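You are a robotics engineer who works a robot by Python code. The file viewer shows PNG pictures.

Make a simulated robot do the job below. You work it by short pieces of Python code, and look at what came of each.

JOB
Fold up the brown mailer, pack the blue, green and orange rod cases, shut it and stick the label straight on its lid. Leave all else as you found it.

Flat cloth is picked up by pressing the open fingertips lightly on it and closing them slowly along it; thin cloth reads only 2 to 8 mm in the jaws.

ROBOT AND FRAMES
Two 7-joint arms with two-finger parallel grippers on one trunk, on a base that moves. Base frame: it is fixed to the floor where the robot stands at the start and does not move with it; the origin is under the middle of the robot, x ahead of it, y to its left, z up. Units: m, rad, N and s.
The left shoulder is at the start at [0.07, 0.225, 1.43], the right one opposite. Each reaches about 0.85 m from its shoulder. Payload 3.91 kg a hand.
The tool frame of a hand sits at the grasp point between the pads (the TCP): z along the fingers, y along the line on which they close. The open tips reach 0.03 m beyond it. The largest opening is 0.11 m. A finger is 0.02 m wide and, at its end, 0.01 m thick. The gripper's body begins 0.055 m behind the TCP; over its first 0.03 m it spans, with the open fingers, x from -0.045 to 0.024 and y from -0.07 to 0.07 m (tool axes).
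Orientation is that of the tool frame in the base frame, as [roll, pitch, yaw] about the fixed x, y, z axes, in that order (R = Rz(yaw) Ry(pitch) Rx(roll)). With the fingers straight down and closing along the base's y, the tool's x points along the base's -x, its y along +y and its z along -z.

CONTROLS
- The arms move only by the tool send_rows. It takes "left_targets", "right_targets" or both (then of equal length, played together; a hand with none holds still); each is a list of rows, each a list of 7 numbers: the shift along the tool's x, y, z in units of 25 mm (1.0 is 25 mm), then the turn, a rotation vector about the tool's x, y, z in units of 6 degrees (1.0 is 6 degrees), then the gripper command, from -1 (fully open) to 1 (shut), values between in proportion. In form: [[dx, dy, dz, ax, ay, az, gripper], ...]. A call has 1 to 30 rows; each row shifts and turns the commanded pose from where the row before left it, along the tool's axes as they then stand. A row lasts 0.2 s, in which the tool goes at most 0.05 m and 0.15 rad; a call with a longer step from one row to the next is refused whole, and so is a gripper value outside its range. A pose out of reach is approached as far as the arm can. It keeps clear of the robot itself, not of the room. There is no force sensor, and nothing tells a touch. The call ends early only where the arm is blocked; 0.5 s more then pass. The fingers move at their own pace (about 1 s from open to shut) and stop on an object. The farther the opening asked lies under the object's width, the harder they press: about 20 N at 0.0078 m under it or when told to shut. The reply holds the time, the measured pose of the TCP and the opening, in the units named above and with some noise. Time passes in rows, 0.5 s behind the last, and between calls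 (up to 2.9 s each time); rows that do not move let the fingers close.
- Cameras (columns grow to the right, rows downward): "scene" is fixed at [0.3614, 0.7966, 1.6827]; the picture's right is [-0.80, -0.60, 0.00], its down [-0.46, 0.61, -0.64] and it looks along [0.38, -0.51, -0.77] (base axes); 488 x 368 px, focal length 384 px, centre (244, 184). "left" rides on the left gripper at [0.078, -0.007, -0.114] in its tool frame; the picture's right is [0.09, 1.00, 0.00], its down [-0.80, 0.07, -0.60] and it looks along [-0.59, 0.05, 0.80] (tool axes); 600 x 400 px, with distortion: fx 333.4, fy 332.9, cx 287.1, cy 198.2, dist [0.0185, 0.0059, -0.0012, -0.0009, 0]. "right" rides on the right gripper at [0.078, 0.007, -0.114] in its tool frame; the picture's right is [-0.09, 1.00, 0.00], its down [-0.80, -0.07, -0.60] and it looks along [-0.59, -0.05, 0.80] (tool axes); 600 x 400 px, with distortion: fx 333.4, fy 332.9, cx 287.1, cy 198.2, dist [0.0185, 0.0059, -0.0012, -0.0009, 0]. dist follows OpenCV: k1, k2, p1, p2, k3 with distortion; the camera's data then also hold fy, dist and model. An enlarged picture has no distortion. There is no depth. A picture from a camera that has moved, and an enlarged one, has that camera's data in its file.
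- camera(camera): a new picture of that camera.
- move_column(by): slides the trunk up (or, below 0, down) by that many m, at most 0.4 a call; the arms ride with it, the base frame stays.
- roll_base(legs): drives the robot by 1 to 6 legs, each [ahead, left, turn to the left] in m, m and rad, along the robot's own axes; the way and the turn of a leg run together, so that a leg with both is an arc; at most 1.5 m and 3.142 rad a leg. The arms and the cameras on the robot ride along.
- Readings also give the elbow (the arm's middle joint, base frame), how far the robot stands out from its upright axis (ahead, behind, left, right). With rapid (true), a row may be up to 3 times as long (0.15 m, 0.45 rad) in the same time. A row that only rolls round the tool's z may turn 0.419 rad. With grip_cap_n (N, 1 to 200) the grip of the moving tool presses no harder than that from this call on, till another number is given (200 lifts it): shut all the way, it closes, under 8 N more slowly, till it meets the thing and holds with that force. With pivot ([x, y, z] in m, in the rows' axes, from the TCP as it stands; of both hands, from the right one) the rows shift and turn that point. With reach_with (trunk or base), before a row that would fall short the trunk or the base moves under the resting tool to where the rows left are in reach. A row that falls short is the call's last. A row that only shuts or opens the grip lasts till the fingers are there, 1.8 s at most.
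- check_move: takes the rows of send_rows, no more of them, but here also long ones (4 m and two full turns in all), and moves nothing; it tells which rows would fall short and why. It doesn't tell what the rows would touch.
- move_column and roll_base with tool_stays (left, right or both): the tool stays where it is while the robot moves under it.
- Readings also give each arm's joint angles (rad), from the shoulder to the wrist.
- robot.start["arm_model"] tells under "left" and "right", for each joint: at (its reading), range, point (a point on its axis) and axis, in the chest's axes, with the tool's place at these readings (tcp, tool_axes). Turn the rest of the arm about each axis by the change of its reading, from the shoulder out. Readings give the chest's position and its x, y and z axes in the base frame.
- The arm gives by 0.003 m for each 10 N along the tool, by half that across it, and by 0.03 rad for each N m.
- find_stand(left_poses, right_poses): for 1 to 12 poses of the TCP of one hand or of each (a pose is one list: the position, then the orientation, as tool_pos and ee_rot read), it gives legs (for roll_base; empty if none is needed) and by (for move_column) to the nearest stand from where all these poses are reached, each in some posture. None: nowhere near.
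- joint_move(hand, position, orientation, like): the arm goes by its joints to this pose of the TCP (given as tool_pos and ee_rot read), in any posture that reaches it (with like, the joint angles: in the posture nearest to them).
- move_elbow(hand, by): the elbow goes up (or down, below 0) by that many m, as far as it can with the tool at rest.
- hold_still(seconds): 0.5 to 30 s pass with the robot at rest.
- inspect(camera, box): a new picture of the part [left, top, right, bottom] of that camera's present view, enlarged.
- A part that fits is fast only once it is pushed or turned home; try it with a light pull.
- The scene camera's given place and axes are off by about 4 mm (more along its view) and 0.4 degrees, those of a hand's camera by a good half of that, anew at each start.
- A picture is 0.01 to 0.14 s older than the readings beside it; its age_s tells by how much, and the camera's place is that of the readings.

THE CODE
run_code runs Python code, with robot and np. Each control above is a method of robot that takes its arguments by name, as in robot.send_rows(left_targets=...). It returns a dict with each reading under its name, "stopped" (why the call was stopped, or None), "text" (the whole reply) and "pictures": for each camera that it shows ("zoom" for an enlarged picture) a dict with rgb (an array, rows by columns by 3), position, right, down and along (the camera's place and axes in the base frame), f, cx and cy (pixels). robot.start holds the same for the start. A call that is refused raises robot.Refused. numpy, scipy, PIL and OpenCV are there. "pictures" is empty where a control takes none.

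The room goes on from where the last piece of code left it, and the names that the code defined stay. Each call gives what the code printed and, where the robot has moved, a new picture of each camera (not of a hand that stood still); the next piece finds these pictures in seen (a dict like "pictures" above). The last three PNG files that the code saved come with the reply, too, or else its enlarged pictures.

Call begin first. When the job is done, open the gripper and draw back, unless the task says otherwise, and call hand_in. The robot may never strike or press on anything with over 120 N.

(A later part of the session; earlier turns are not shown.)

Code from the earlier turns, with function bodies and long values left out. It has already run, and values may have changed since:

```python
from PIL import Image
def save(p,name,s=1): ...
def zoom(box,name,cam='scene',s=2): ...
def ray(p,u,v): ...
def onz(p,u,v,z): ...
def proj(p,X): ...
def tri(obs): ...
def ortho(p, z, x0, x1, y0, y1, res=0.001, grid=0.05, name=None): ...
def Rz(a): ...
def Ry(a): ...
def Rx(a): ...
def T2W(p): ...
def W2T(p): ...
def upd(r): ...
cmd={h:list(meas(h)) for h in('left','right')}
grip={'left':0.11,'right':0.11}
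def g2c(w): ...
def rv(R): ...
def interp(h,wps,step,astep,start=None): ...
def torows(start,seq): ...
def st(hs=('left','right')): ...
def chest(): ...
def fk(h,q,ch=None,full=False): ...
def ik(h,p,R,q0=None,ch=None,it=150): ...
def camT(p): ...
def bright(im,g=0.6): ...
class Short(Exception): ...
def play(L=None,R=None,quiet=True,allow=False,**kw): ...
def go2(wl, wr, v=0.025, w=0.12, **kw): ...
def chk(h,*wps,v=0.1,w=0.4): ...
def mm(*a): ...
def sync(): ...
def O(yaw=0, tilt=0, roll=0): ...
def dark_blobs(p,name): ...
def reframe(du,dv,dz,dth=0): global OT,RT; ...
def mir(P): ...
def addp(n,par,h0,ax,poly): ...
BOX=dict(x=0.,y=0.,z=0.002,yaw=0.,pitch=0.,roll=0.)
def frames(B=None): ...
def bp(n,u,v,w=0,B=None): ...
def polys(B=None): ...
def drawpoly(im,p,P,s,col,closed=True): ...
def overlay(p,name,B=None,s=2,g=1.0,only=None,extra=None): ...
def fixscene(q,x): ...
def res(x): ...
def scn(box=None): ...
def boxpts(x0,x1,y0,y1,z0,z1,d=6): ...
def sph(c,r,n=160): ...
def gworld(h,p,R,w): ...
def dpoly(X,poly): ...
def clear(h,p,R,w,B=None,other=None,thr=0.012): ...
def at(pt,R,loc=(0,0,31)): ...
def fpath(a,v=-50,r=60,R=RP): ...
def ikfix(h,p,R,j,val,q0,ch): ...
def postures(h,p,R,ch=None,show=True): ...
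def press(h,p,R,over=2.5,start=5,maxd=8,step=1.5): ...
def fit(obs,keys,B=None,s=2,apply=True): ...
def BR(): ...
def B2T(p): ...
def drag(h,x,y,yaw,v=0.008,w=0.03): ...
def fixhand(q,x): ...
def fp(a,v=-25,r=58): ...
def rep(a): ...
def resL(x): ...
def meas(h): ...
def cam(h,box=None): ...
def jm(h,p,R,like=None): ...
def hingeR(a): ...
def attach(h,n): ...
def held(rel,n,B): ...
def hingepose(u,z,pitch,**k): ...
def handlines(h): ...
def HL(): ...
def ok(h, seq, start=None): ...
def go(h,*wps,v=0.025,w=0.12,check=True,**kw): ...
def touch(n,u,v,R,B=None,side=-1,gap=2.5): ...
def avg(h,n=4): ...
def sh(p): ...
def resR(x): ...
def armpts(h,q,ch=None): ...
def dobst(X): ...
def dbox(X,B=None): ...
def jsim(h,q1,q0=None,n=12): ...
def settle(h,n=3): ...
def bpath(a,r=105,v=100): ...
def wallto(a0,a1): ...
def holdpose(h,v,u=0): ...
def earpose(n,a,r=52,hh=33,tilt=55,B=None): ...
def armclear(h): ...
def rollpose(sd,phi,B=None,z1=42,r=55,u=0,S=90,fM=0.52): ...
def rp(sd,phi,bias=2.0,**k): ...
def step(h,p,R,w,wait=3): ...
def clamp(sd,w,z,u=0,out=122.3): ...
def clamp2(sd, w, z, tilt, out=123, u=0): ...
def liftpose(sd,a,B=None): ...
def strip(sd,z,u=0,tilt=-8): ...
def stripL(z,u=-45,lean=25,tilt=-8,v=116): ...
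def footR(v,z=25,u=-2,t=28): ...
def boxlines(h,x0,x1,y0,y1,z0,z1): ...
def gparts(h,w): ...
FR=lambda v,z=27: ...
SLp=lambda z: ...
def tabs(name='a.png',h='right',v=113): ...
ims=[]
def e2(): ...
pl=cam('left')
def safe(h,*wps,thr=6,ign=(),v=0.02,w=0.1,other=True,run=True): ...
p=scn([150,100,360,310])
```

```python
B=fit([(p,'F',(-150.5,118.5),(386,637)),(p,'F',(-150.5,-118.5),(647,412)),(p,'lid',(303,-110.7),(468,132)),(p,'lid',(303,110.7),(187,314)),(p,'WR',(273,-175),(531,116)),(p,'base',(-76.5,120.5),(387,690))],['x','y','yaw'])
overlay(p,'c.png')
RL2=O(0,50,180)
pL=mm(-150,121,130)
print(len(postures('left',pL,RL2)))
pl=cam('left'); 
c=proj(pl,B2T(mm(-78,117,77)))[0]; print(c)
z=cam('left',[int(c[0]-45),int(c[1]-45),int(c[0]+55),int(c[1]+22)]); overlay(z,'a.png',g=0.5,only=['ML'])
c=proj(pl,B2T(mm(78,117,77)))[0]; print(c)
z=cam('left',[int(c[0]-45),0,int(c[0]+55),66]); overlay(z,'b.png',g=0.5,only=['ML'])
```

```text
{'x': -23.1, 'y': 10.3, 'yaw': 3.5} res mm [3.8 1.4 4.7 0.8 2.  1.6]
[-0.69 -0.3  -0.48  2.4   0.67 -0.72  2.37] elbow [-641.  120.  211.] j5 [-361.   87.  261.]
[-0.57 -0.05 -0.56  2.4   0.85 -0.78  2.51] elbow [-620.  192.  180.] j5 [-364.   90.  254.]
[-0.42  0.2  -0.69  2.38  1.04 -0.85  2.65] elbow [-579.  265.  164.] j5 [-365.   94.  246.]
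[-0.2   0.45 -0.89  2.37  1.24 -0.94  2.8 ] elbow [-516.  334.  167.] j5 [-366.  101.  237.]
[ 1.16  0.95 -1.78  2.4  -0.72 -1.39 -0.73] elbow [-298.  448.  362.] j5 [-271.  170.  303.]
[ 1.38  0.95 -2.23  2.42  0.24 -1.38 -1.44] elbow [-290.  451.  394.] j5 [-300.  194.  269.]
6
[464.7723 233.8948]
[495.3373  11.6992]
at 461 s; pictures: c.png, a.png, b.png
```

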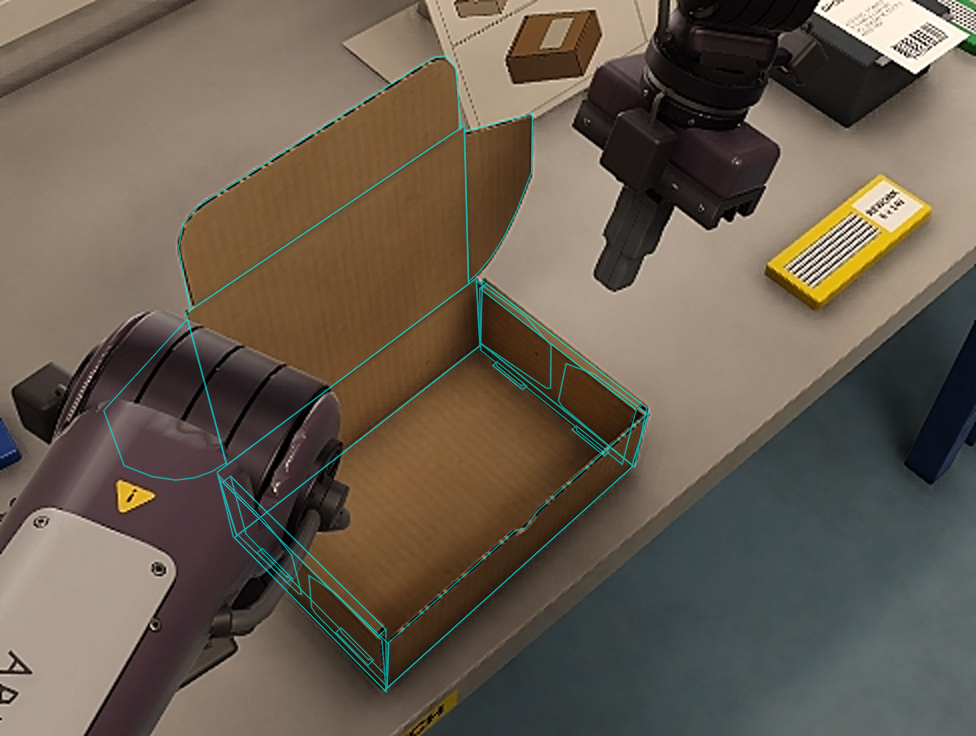

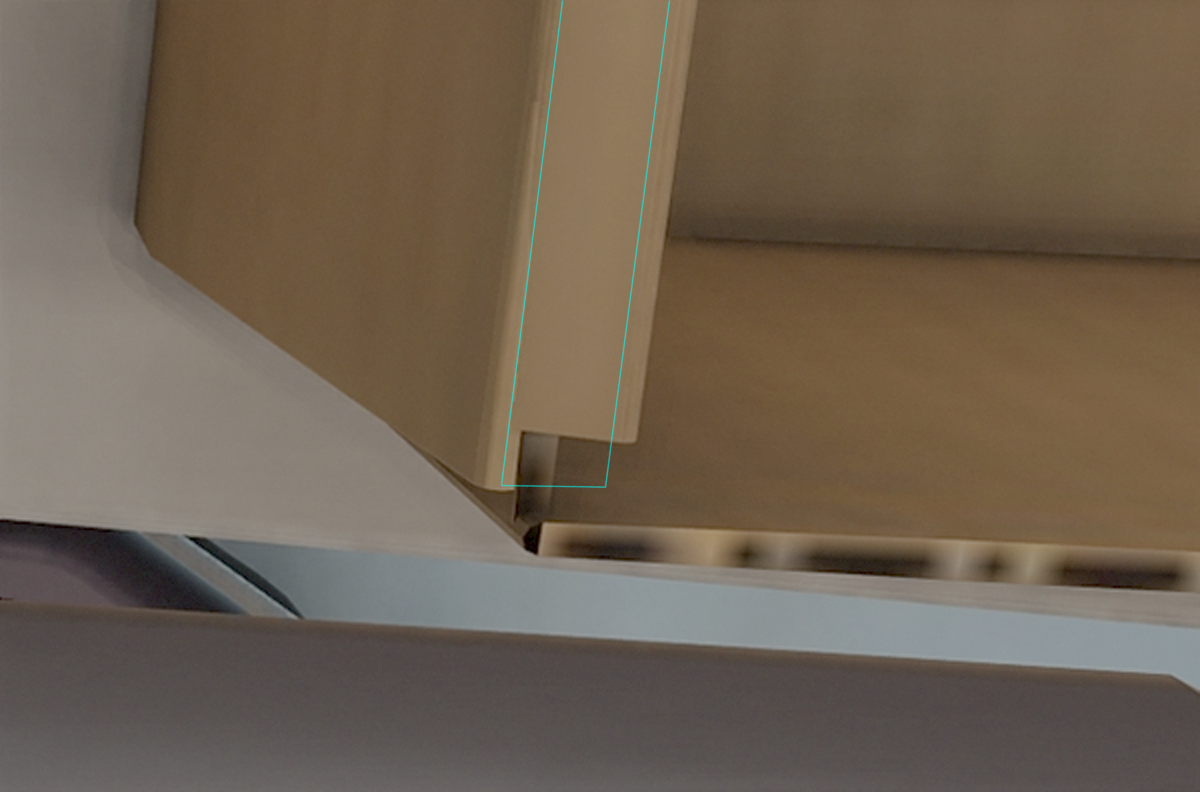

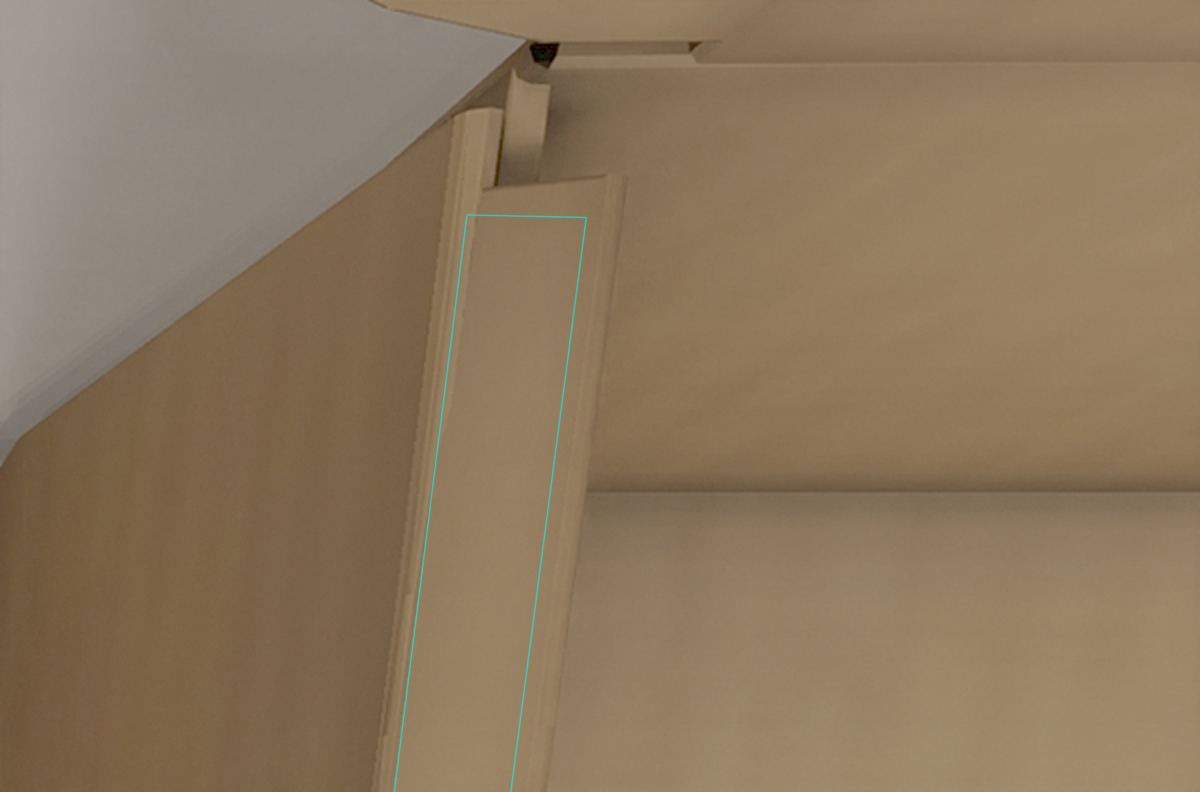

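```python
BOX.update(ML=72,IL=107)
def footL(v,z=20,u=0,t=35):
    R=BR()@O(-90,t,0); return at(B2T(mm(u,v,z)),R,(-10,0,31)),R,0.0
FR=lambda v,z=21:footR(v,z,0,35)
safe('left',(mm(-50,230,150),O(-120,20,0)),footL(150,60),footL(128),thr=3)
safe('right',FR(80,130),FR(90,60),FR(98,21),FR(104,21),thr=3)
st()
Image.fromarray(tabs()).save('a.png')
p=scn([160,150,320,300]); overlay(p,'b.png',only=['SL','F'],extra=HL())
```

```text
left clear {'f/SL': 7.5, 'f/table': 8.5, 'f/EFL': 8.3, 'f/EBL': 9.5}
right clear {'f/table': 9.5, 'f/base': 7.0, 'f/IL': 9.3, 'f/hand': 24.0}
left p [-35.3 164.2  38.1] err [-2.9  0.2 -1.6] rot err [-0.   0.4 -0.4] open 0.0 q [ 1.39  0.9  -1.89  1.53 -0.71  0.37  0.74]
right p [-29.2  86.6  42.8] err [-1.4 -1.6  2.1] rot err [-0.3  0.1  0.1] open 0.0 q [ 1.37  0.2  -1.87  1.23 -0.68  0.26  1.02]
at 471 s; pictures: scene, right, left, a.png, b.png
```

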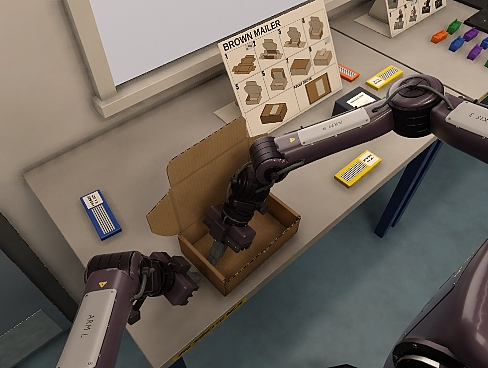

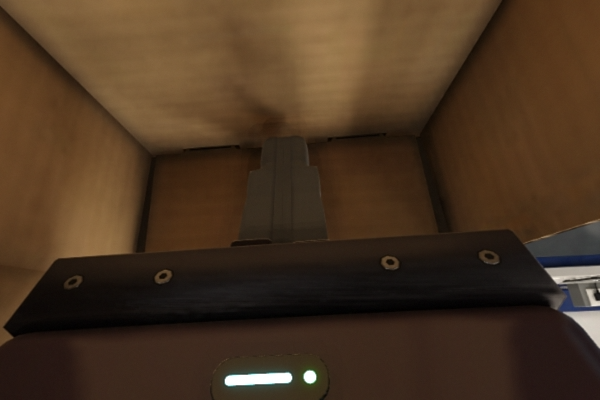

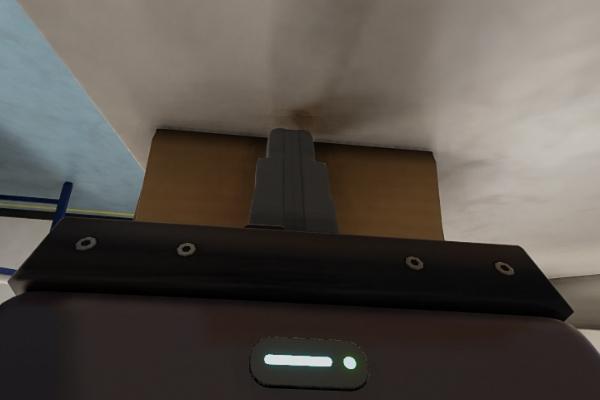

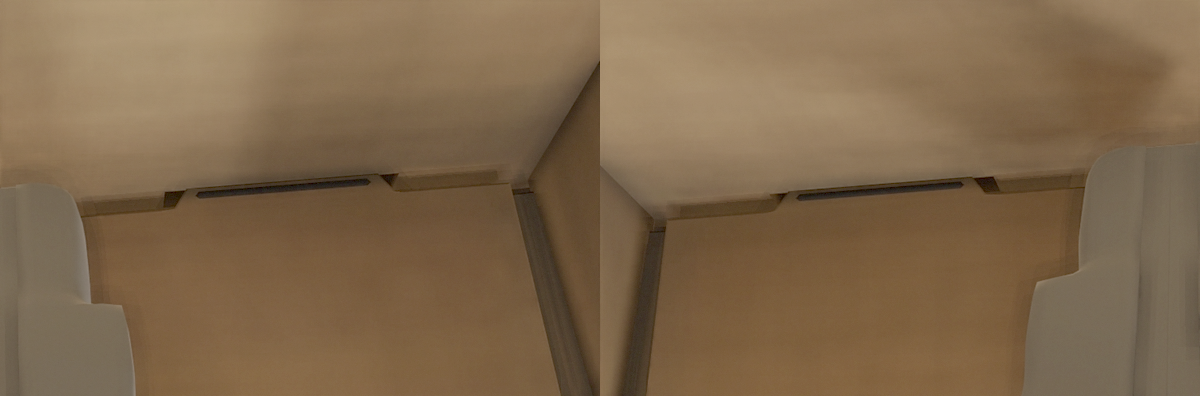

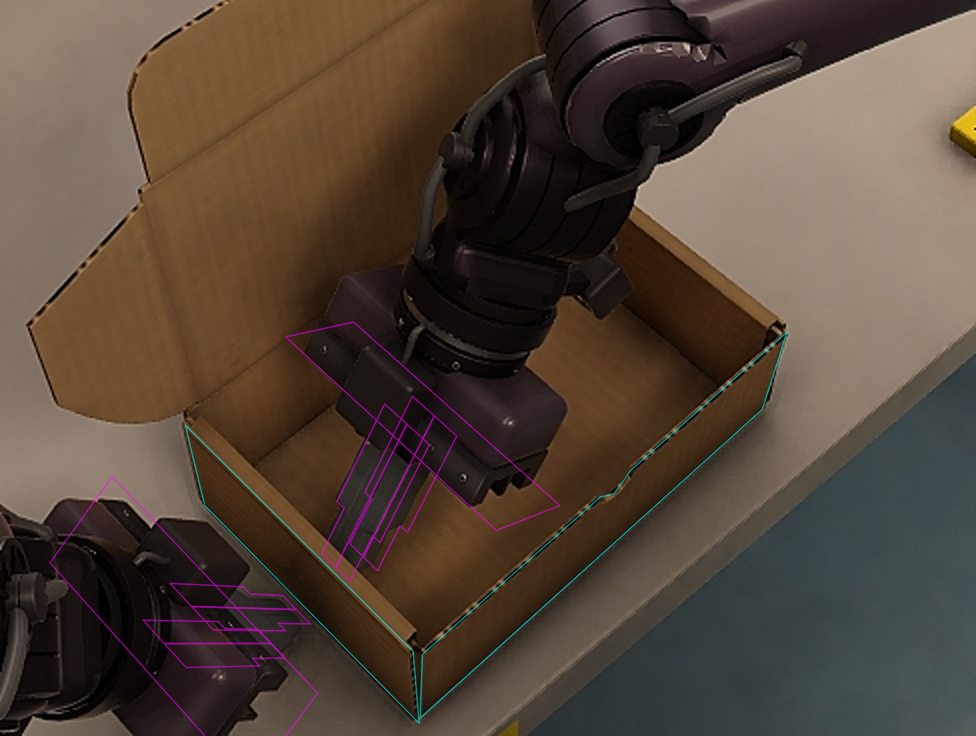

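```python
ims=[]
for vl,vr in ((124,109),(121.5,112),(119.5,114),(117.5,116)):
    go2([footL(vl)],[FR(vr)],v=0.002)
    print(vl,vr,e2()); ims.append(tabs()[100:300])
Image.fromarray(np.vstack(ims)).save('a.png')
```

```text
124 109 [array([-1.6,  0.9, -2.1]), array([-1.2,  0.5,  0.6])]
121.5 112 [array([-1.9,  0.2, -1.6]), array([ 0.4, -0.5,  0. ])]
119.5 114 [array([-2.1,  2.6, -0.6]), array([ 0.4, -1.6, -0.8])]
117.5 116 [array([-0.1,  2.3, -1.7]), array([ 0.8, -3.4, -1.2])]
at 474 s; pictures: scene, right, left, a.png
```

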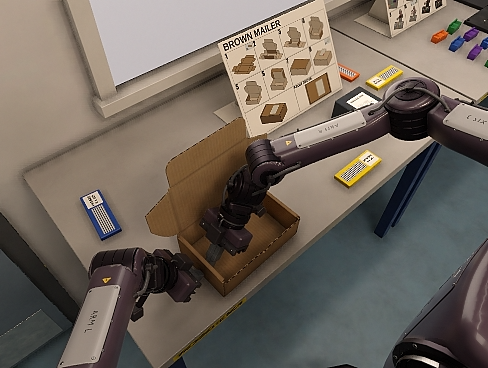

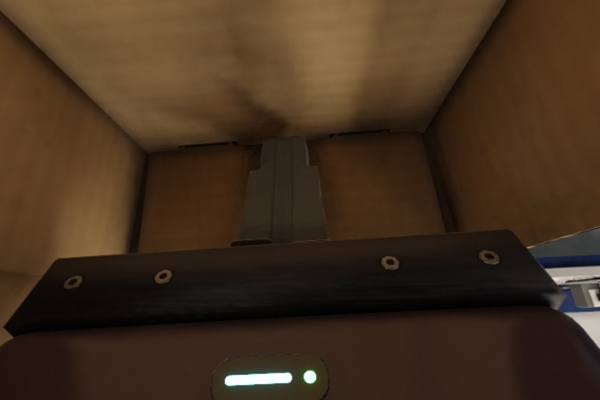

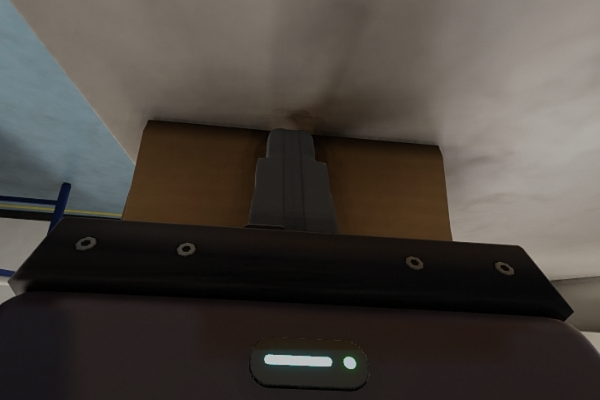

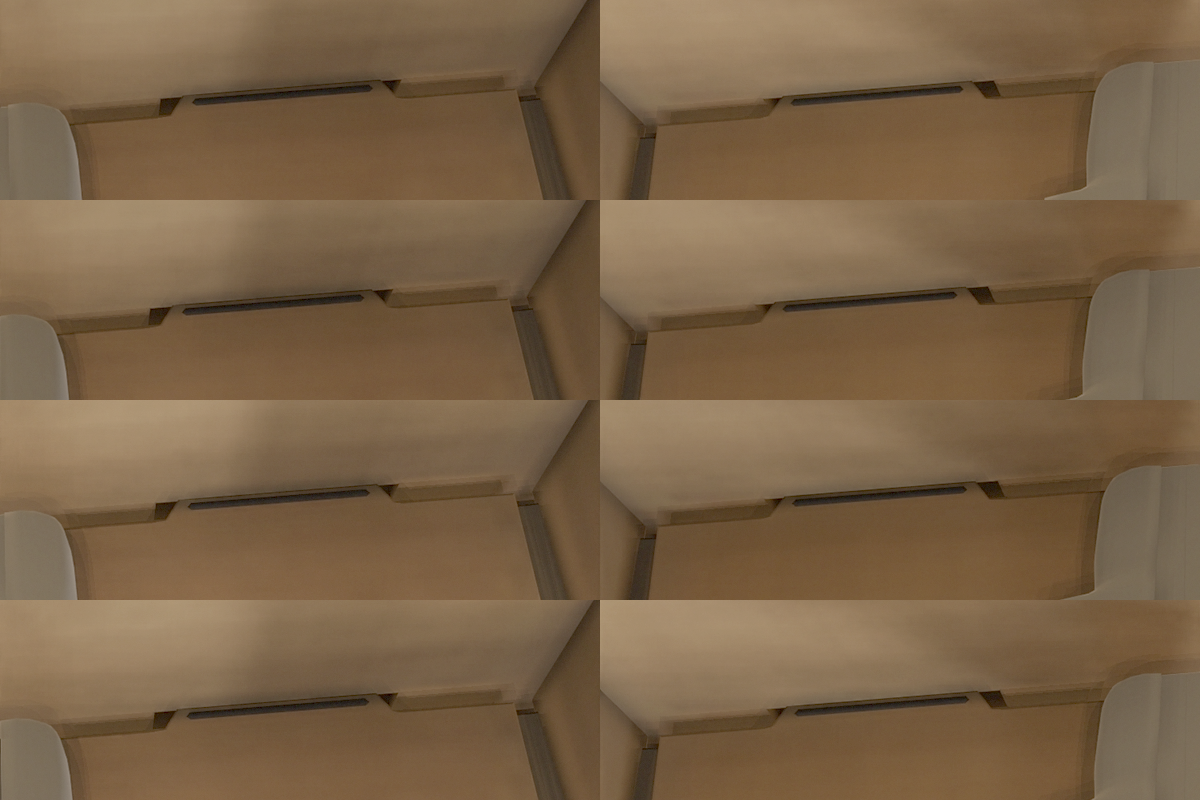

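```python
ims=[]
for vl,vr in ((116,117.5),(114.5,119),(113,120.5)):
    go2([footL(vl)],[FR(vr)],v=0.002); upd(robot.hold_still(seconds=0.5))
    print(vl,vr,e2()); ims.append(tabs()[100:300])
Image.fromarray(np.vstack(ims)).save('a.png')
st()
```

```text
116 117.5 [array([-2.2,  4.4, -0.7]), array([ 0.2, -4. , -1.3])]
114.5 119 [array([-0.7,  4.1, -0.8]), array([ 0.5, -5.7, -1.2])]
113 120.5 [array([-2.3,  5.7, -1.7]), array([ 1.6, -7.4, -0.7])]
left p [-33.8 154.6  38. ] err [-2.3  5.7 -1.7] rot err [0.9 0.3 0.2] open 0.0 q [ 1.38  0.88 -1.88  1.54 -0.71  0.34  0.77]
right p [-27.2  97.3  40. ] err [ 1.6 -7.4 -0.7] rot err [-0.9  0.1 -0.3] open 0.0 q [ 1.36  0.17 -1.86  1.19 -0.69  0.25  1.03]
at 478 s; pictures: scene, a.png
```

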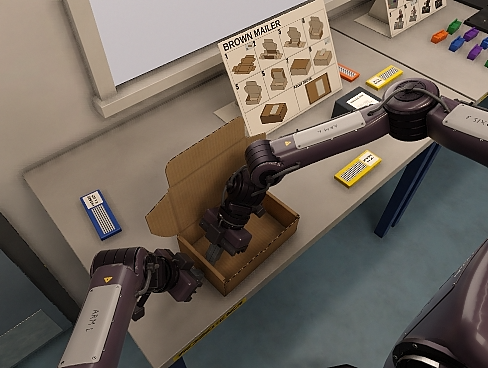

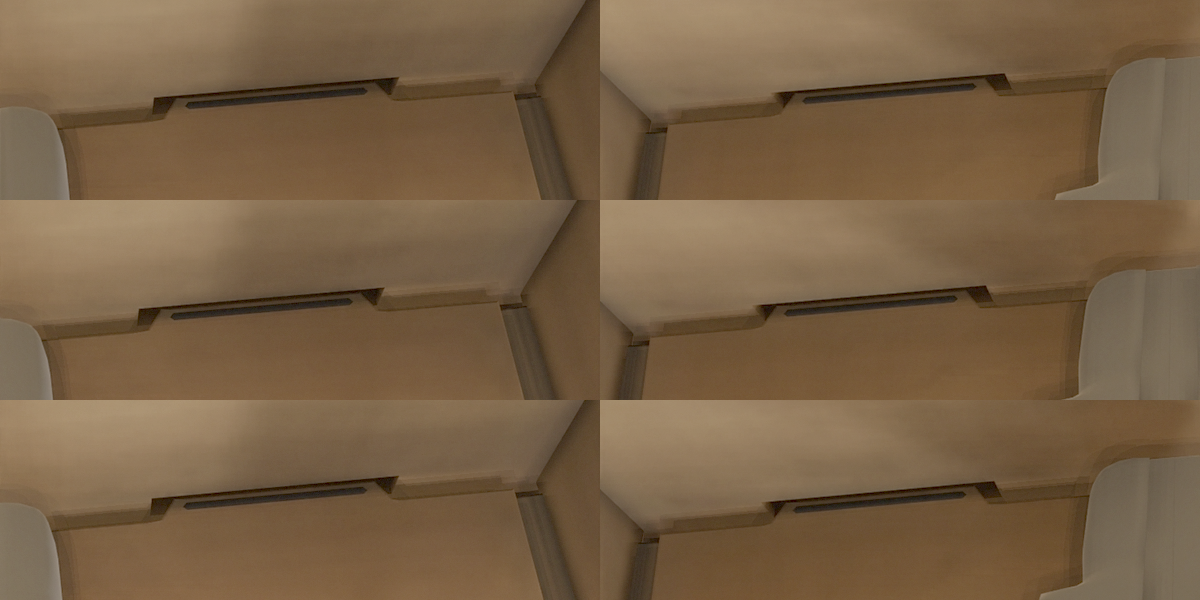

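```python
ims=[]
for z in (19,17,15):
    go('right',FR(120,z),v=0.001); 
    print(z,e2()); ims.append(tabs()[100:300])
Image.fromarray(np.vstack(ims)).save('a.png')
```

```text
19 [array([-2.4,  5.5, -1.7]), array([ 1.8, -7.9,  0.5])]
17 [array([-2.4,  5.4, -1.7]), array([ 0.2, -7.1, -1.1])]
15 [array([-2.4,  5.4, -1.7]), array([ 0.8, -8.5,  0.2])]
at 480 s; pictures: scene, right, a.png
```

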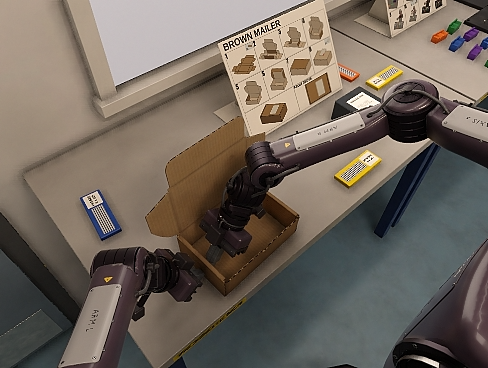

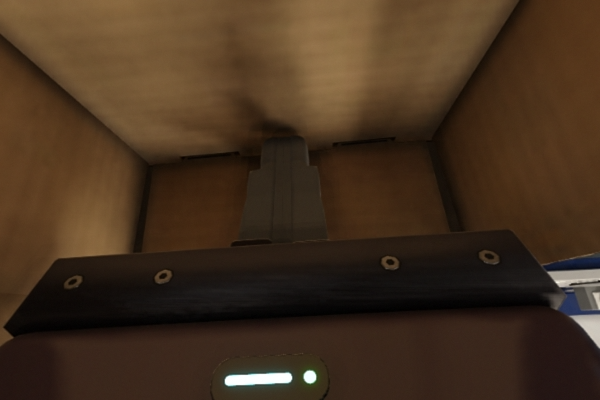

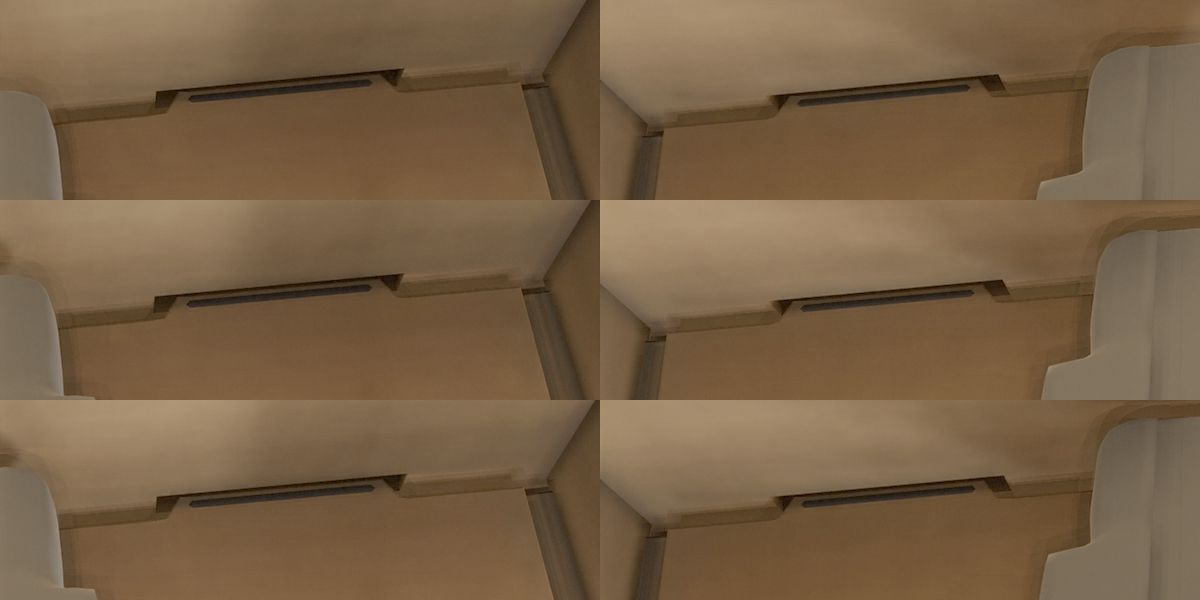

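```python
ims=[]
for vl,vr,z in ((117,116,16),(120,113,17),(122,110.5,18),(126,106,20)):
    go2([footL(vl)],[FR(vr,z)],v=0.001); upd(robot.hold_still(seconds=0.5))
    print(vl,vr,e2()); ims.append(tabs()[100:300])
Image.fromarray(np.vstack(ims)).save('a.png')
```

```text
117 116 [array([-0.5,  3.4, -1.2]), array([-0.5, -2.7,  1.4])]
120 113 [array([-0.4,  0.4,  0.8]), array([-1. , -0.9,  0. ])]
122 110.5 [array([-2.7,  1.4, -1. ]), array([-1.3, -1. , -1.3])]
126 106 [array([-0.5, -0.2, -0.8]), array([-0.9, -1.5, -1.3])]
at 487 s; pictures: scene, right, left, a.png
```

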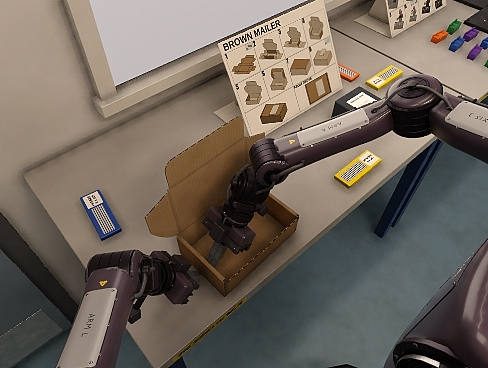

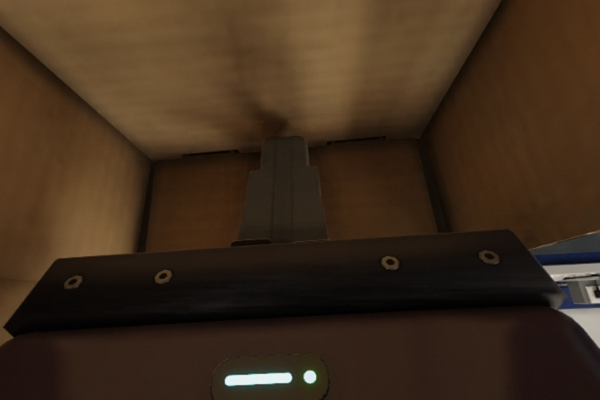

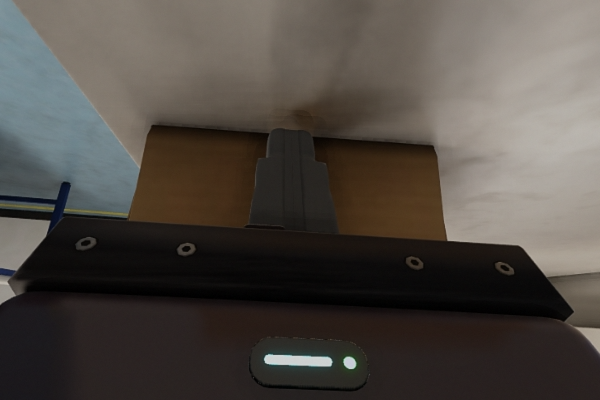

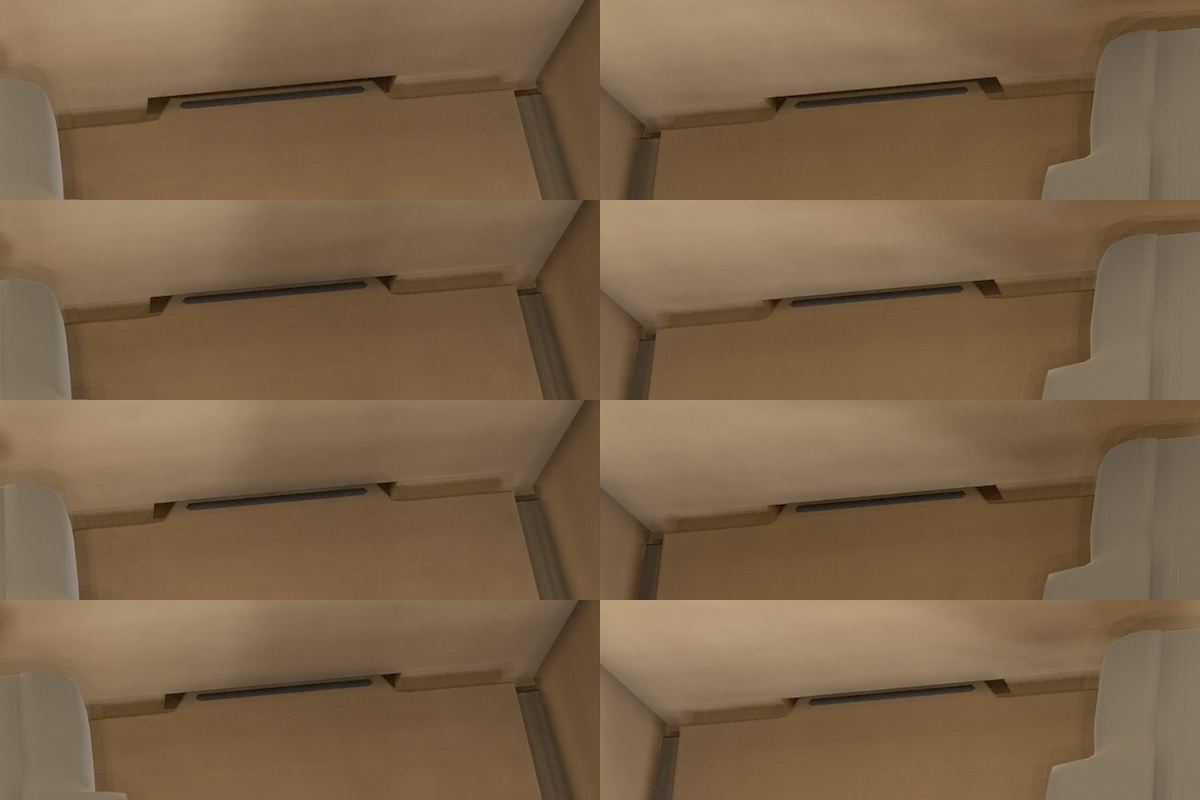

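```python
FR=lambda v,z=27:footR(v,z,0,45)
SLp=lambda z,v=113:stripL(z,0,35,-5,v)
print(clear('right',*FR(114)),clear('left',*SLp(78),other=FR(114)))
safe('right',footR(100,30,0,35),FR(104),thr=3)
safe('left',footL(140,30),footL(150,100),(mm(-60,190,170),O(-135,0,0)),(mm(-70,170,160),SLp(100)[1]),SLp(110),SLp(88),thr=5)
st()
pl=cam('left'); overlay(pl,'b.png',g=0.6,only=['SL','ML','IL','F'],extra=handlines('left'))
```

```text
{'f/base': 10.4, 'f/SL': 6.5, 'f/IL': 0.6, 'f/EFL': 5.7, 'f/EBL': 4.5} {'f/SL': 2.3, 'f/ML': 0.4, 'f/IL': 1.3, 'f/hand': 16.6, 'body/hand': 14.2}
right clear {'f/base': 10.4, 'f/IL': 9.4, 'f/hand': 23.1}
left clear {'f/hand': 27.4, 'f/ML': 9.6, 'f/IL': 9.6, 'body/hand': 26.1}
left p [-40.8 119.4 118.3] err [-1.4 -0.4 -0.7] rot err [ 0.   0.2 -0.2] open 0.0 q [ 1.83  0.48 -2.19  2.   -1.07 -0.61 -0.07]
right p [-27.5  84.   42.7] err [ 0.2 -1.1  0.9] rot err [0.1 0.3 0.1] open 0.0 q [ 1.29  0.29 -1.83  1.24 -0.53  0.35  0.96]
at 496 s; pictures: scene, right, left, b.png
```

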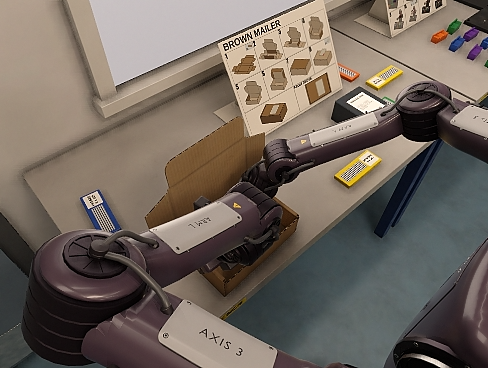

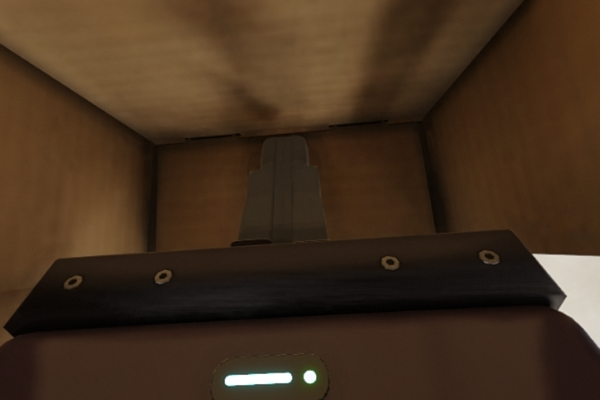

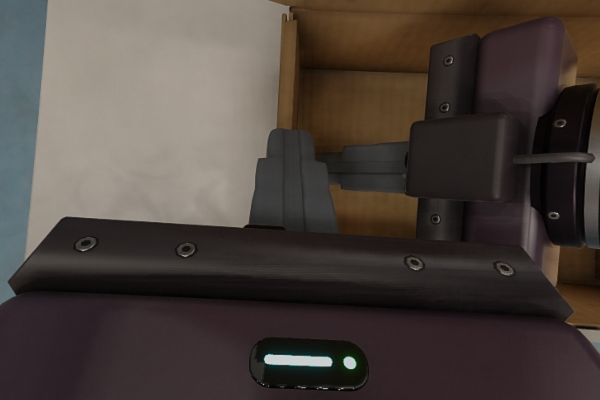

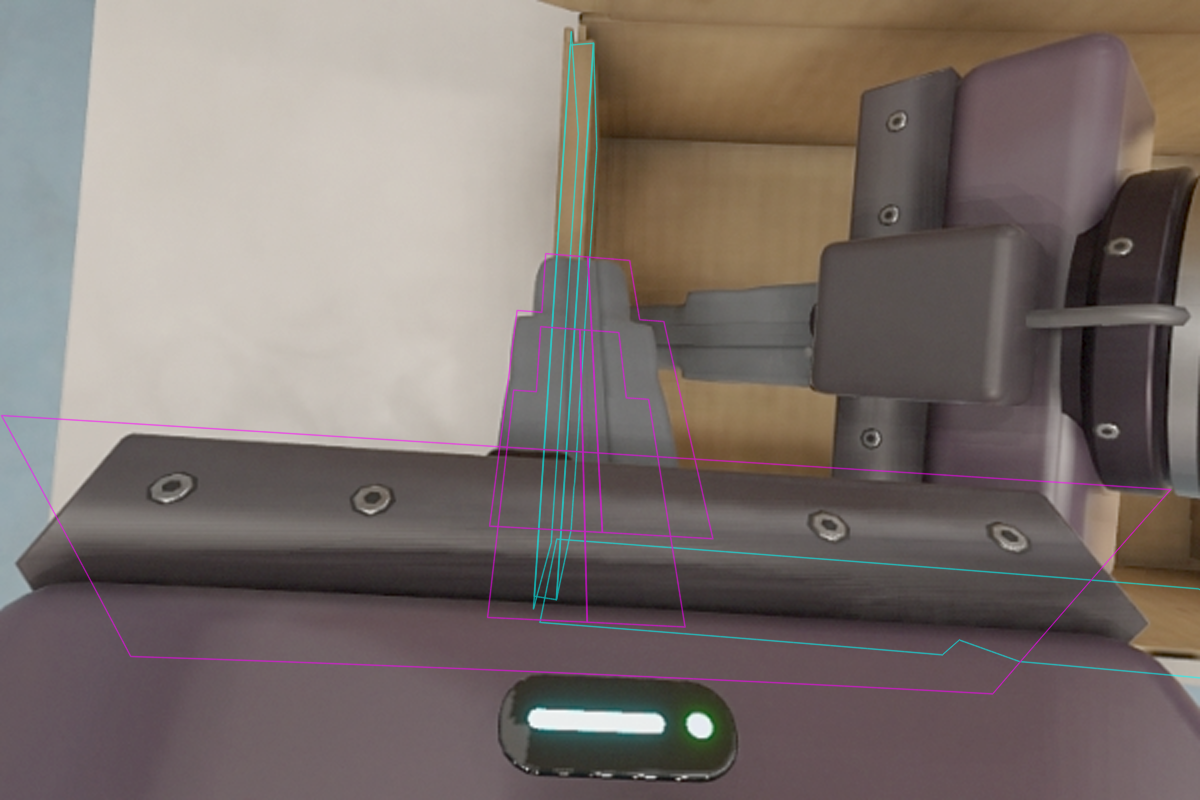

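```python
ims=[]
go('left',SLp(78,112),v=0.003); print(e2())
go('left',SLp(66,112),v=0.003); print(e2()); ims.append(tabs()[100:300])
go('right',FR(112),v=0.003); go('right',FR(118),v=0.0015); print(e2()); ims.append(tabs()[100:300])
go('right',FR(110),v=0.002); print(e2()); ims.append(tabs()[100:300])
Image.fromarray(np.vstack(ims)).save('a.png'); st()
```

```text
[array([-1.6, -0.4,  0.2]), array([ 0.1, -1.3,  0.9])]
[array([-0.7, -2.2,  6.5]), array([ 0.5, -1.8,  1.5])]
[array([-0.5, -2.1,  6.5]), array([-0.2, -4.4,  0.5])]
[array([-0.5, -1.8,  6.5]), array([-0.9,  1.4,  0.4])]
left p [-39.7 117.  103.5] err [-0.5 -1.8  6.5] rot err [ 0.1 -0.4 -0.2] open 0.0 q [ 1.81  0.45 -2.22  1.97 -1.03 -0.63 -0.07]
right p [-28.9  92.5  42.2] err [-0.9  1.4  0.4] rot err [0.1 0.1 0. ] open 0.0 q [ 1.29  0.26 -1.83  1.22 -0.54  0.34  0.96]
at 502 s; pictures: scene, right, left, a.png
```

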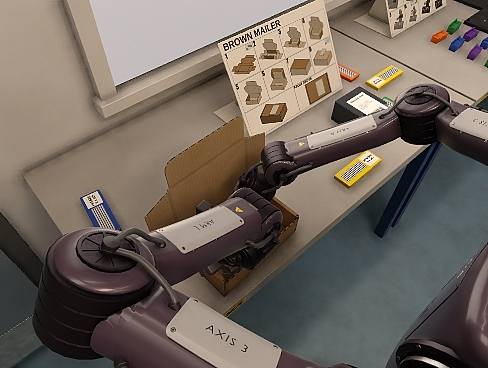

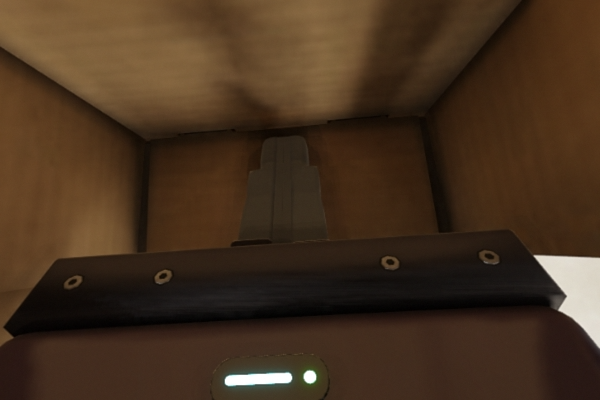

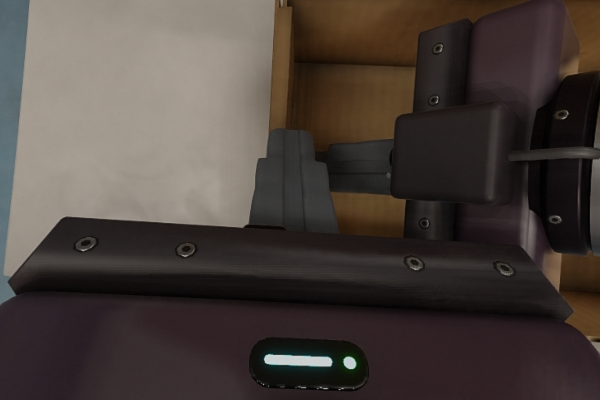

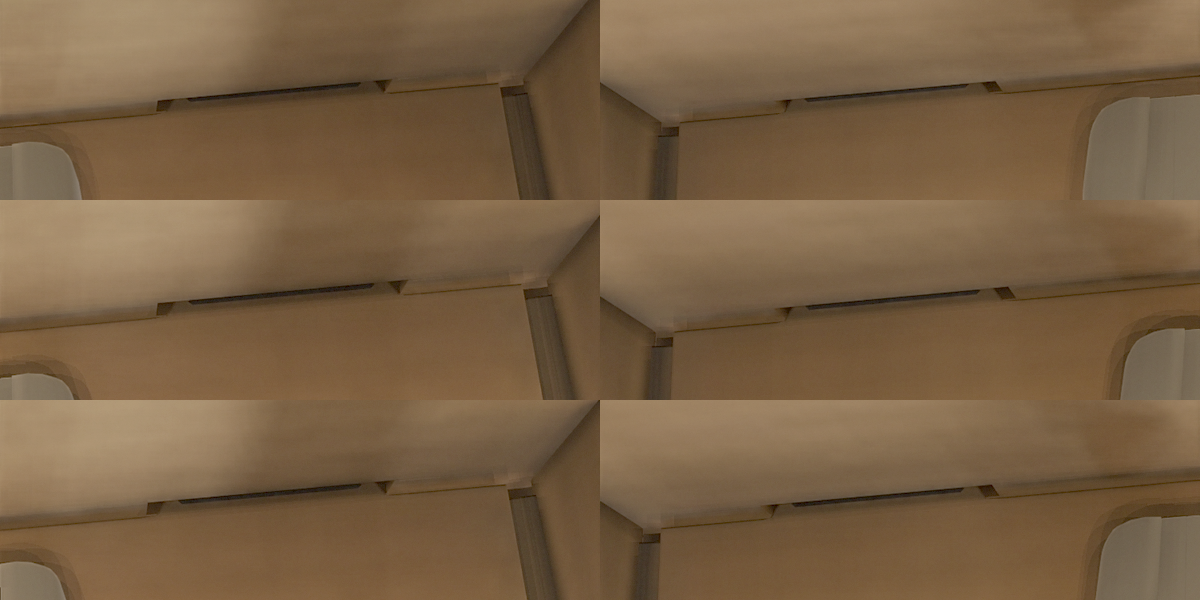

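```python
ims=[]
go('left',SLp(60,111),v=0.002); print(e2()); ims.append(tabs()[100:300])
go('right',FR(113),v=0.003); go('right',FR(120),v=0.0015); print(e2()); ims.append(tabs()[100:300])
go('right',FR(108),v=0.002); print(e2()); ims.append(tabs()[100:300])
Image.fromarray(np.vstack(ims)).save('a.png'); st()
```

```text
[array([-0.5, -1.2, 11.2]), array([-1.5,  1.5,  1.3])]
[array([-0.4, -1.2, 10.9]), array([ 0.3, -6.9,  0.6])]
[array([-0.3, -1.2, 11. ]), array([-0.9,  0. ,  0.9])]
left p [-39.5 116.6 102. ] err [-0.3 -1.2 11. ] rot err [ 0.3 -0.8  0. ] open 0.0 q [ 1.8   0.44 -2.22  1.96 -1.03 -0.64 -0.07]
right p [-28.8  89.1  42.7] err [-0.9  0.   0.9] rot err [ 0.2  0.1 -0. ] open 0.0 q [ 1.28  0.27 -1.82  1.22 -0.55  0.34  0.96]
at 506 s; pictures: scene, a.png
```

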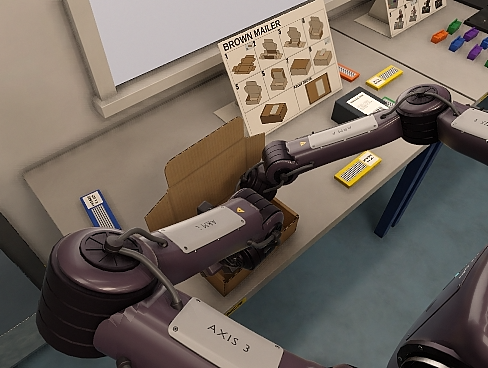

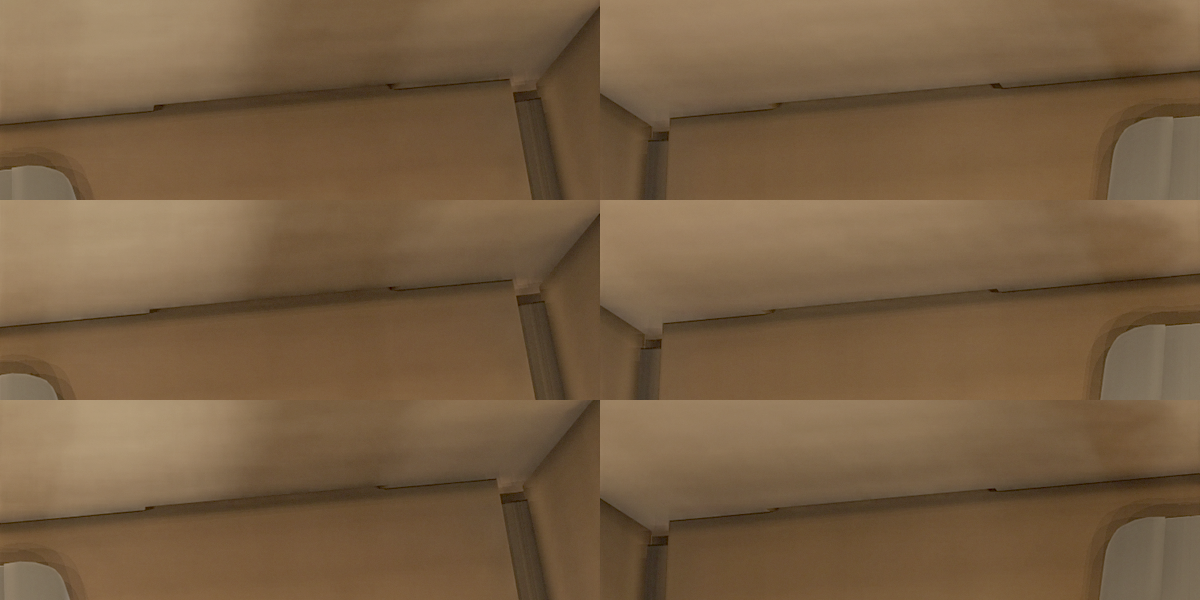

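```python
ims=[]
upd(robot.hold_still(seconds=3))
go('right',FR(103),v=0.003)
go('left',SLp(70,111),v=0.002); ims.append(tabs()[100:300])
go('left',SLp(85,111),v=0.003); upd(robot.hold_still(seconds=2)); ims.append(tabs()[100:300])
Image.fromarray(np.vstack(ims)).save('a.png'); st()
```

```text
left p [-39.4 117.2 115.4] err [-0.2 -0.6 -0.6] rot err [ 0.1  0.1 -0.1] open 0.0 q [ 1.83  0.46 -2.2   1.99 -1.07 -0.6  -0.06]
right p [-27.9  86.   42.3] err [-0.3  1.8  0.5] rot err [ 0.1  0.2 -0. ] open 0.0 q [ 1.29  0.29 -1.82  1.24 -0.55  0.34  0.95]
at 515 s; pictures: scene, right, left, a.png
```

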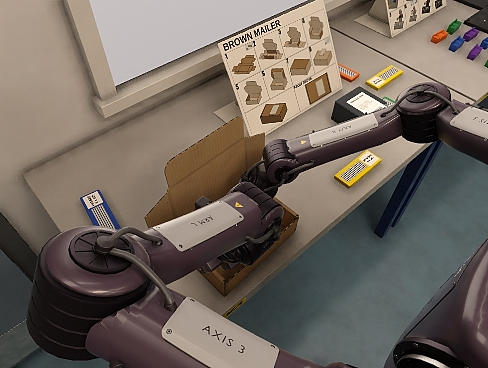

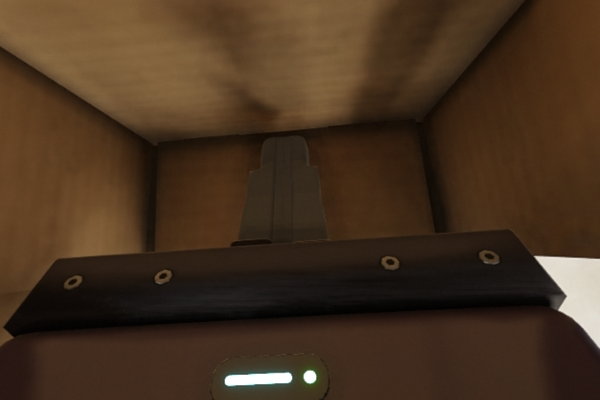

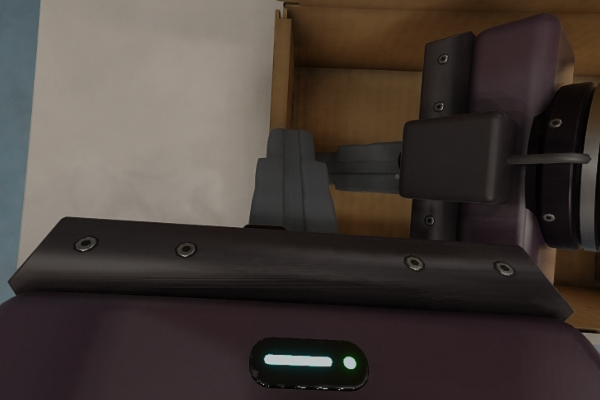

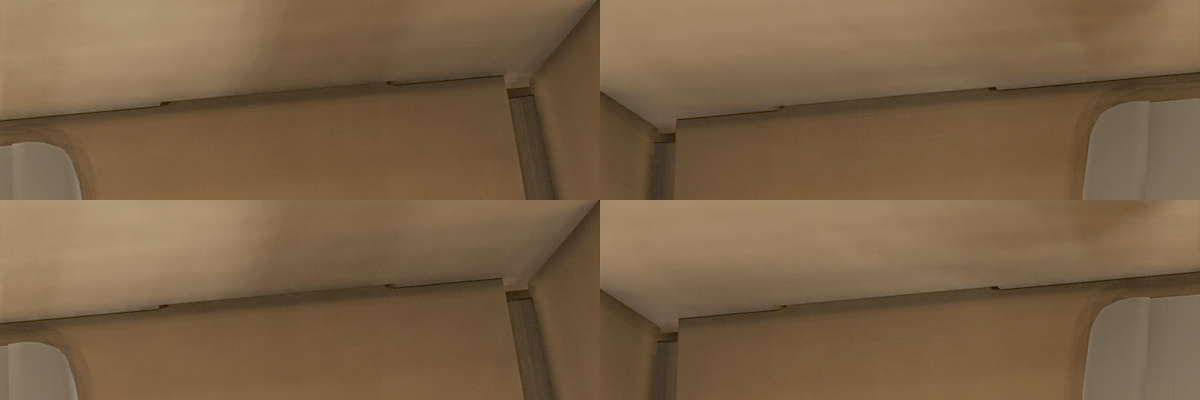

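```python
BOX.update(ML=90,IL=89)
safe('left',SLp(120),(mm(-60,270,200),O(0,20,180)))
safe('right',footR(95,60,0,35),footR(85,130,0,30),(mm(-60,-170,220),O(90,15,0)))
for t in (0,10,20,30):
    R=O(0,t,180); print(t,len(postures('left',at(mm(275,226,2),R),R,show=False)))
chk('left',(mm(100,290,200),O(0,20,180)),(mm(230,226,140),O(0,20,180)),(at(mm(275,226,3),O(0,15,180)),O(0,15,180)))
```

```text
left clear {'f/hand': 27.4}
right clear {}
0 0
10 0
20 0
30 0
left 6 left hand would fall short: row 4, 5, 6 (row 4: joint 3 at its end (1 is at the shoulder); short by 0.005 m and 0.0 rad; no clear posture reaches the last pose from here; it does with the base 0.1 m ahead and 0.0 to the left and the trunk moved by -0.15; with reach_with the robot looks for a place from which the rows are in reach)
at 522 s; pictures: scene, right, left
```

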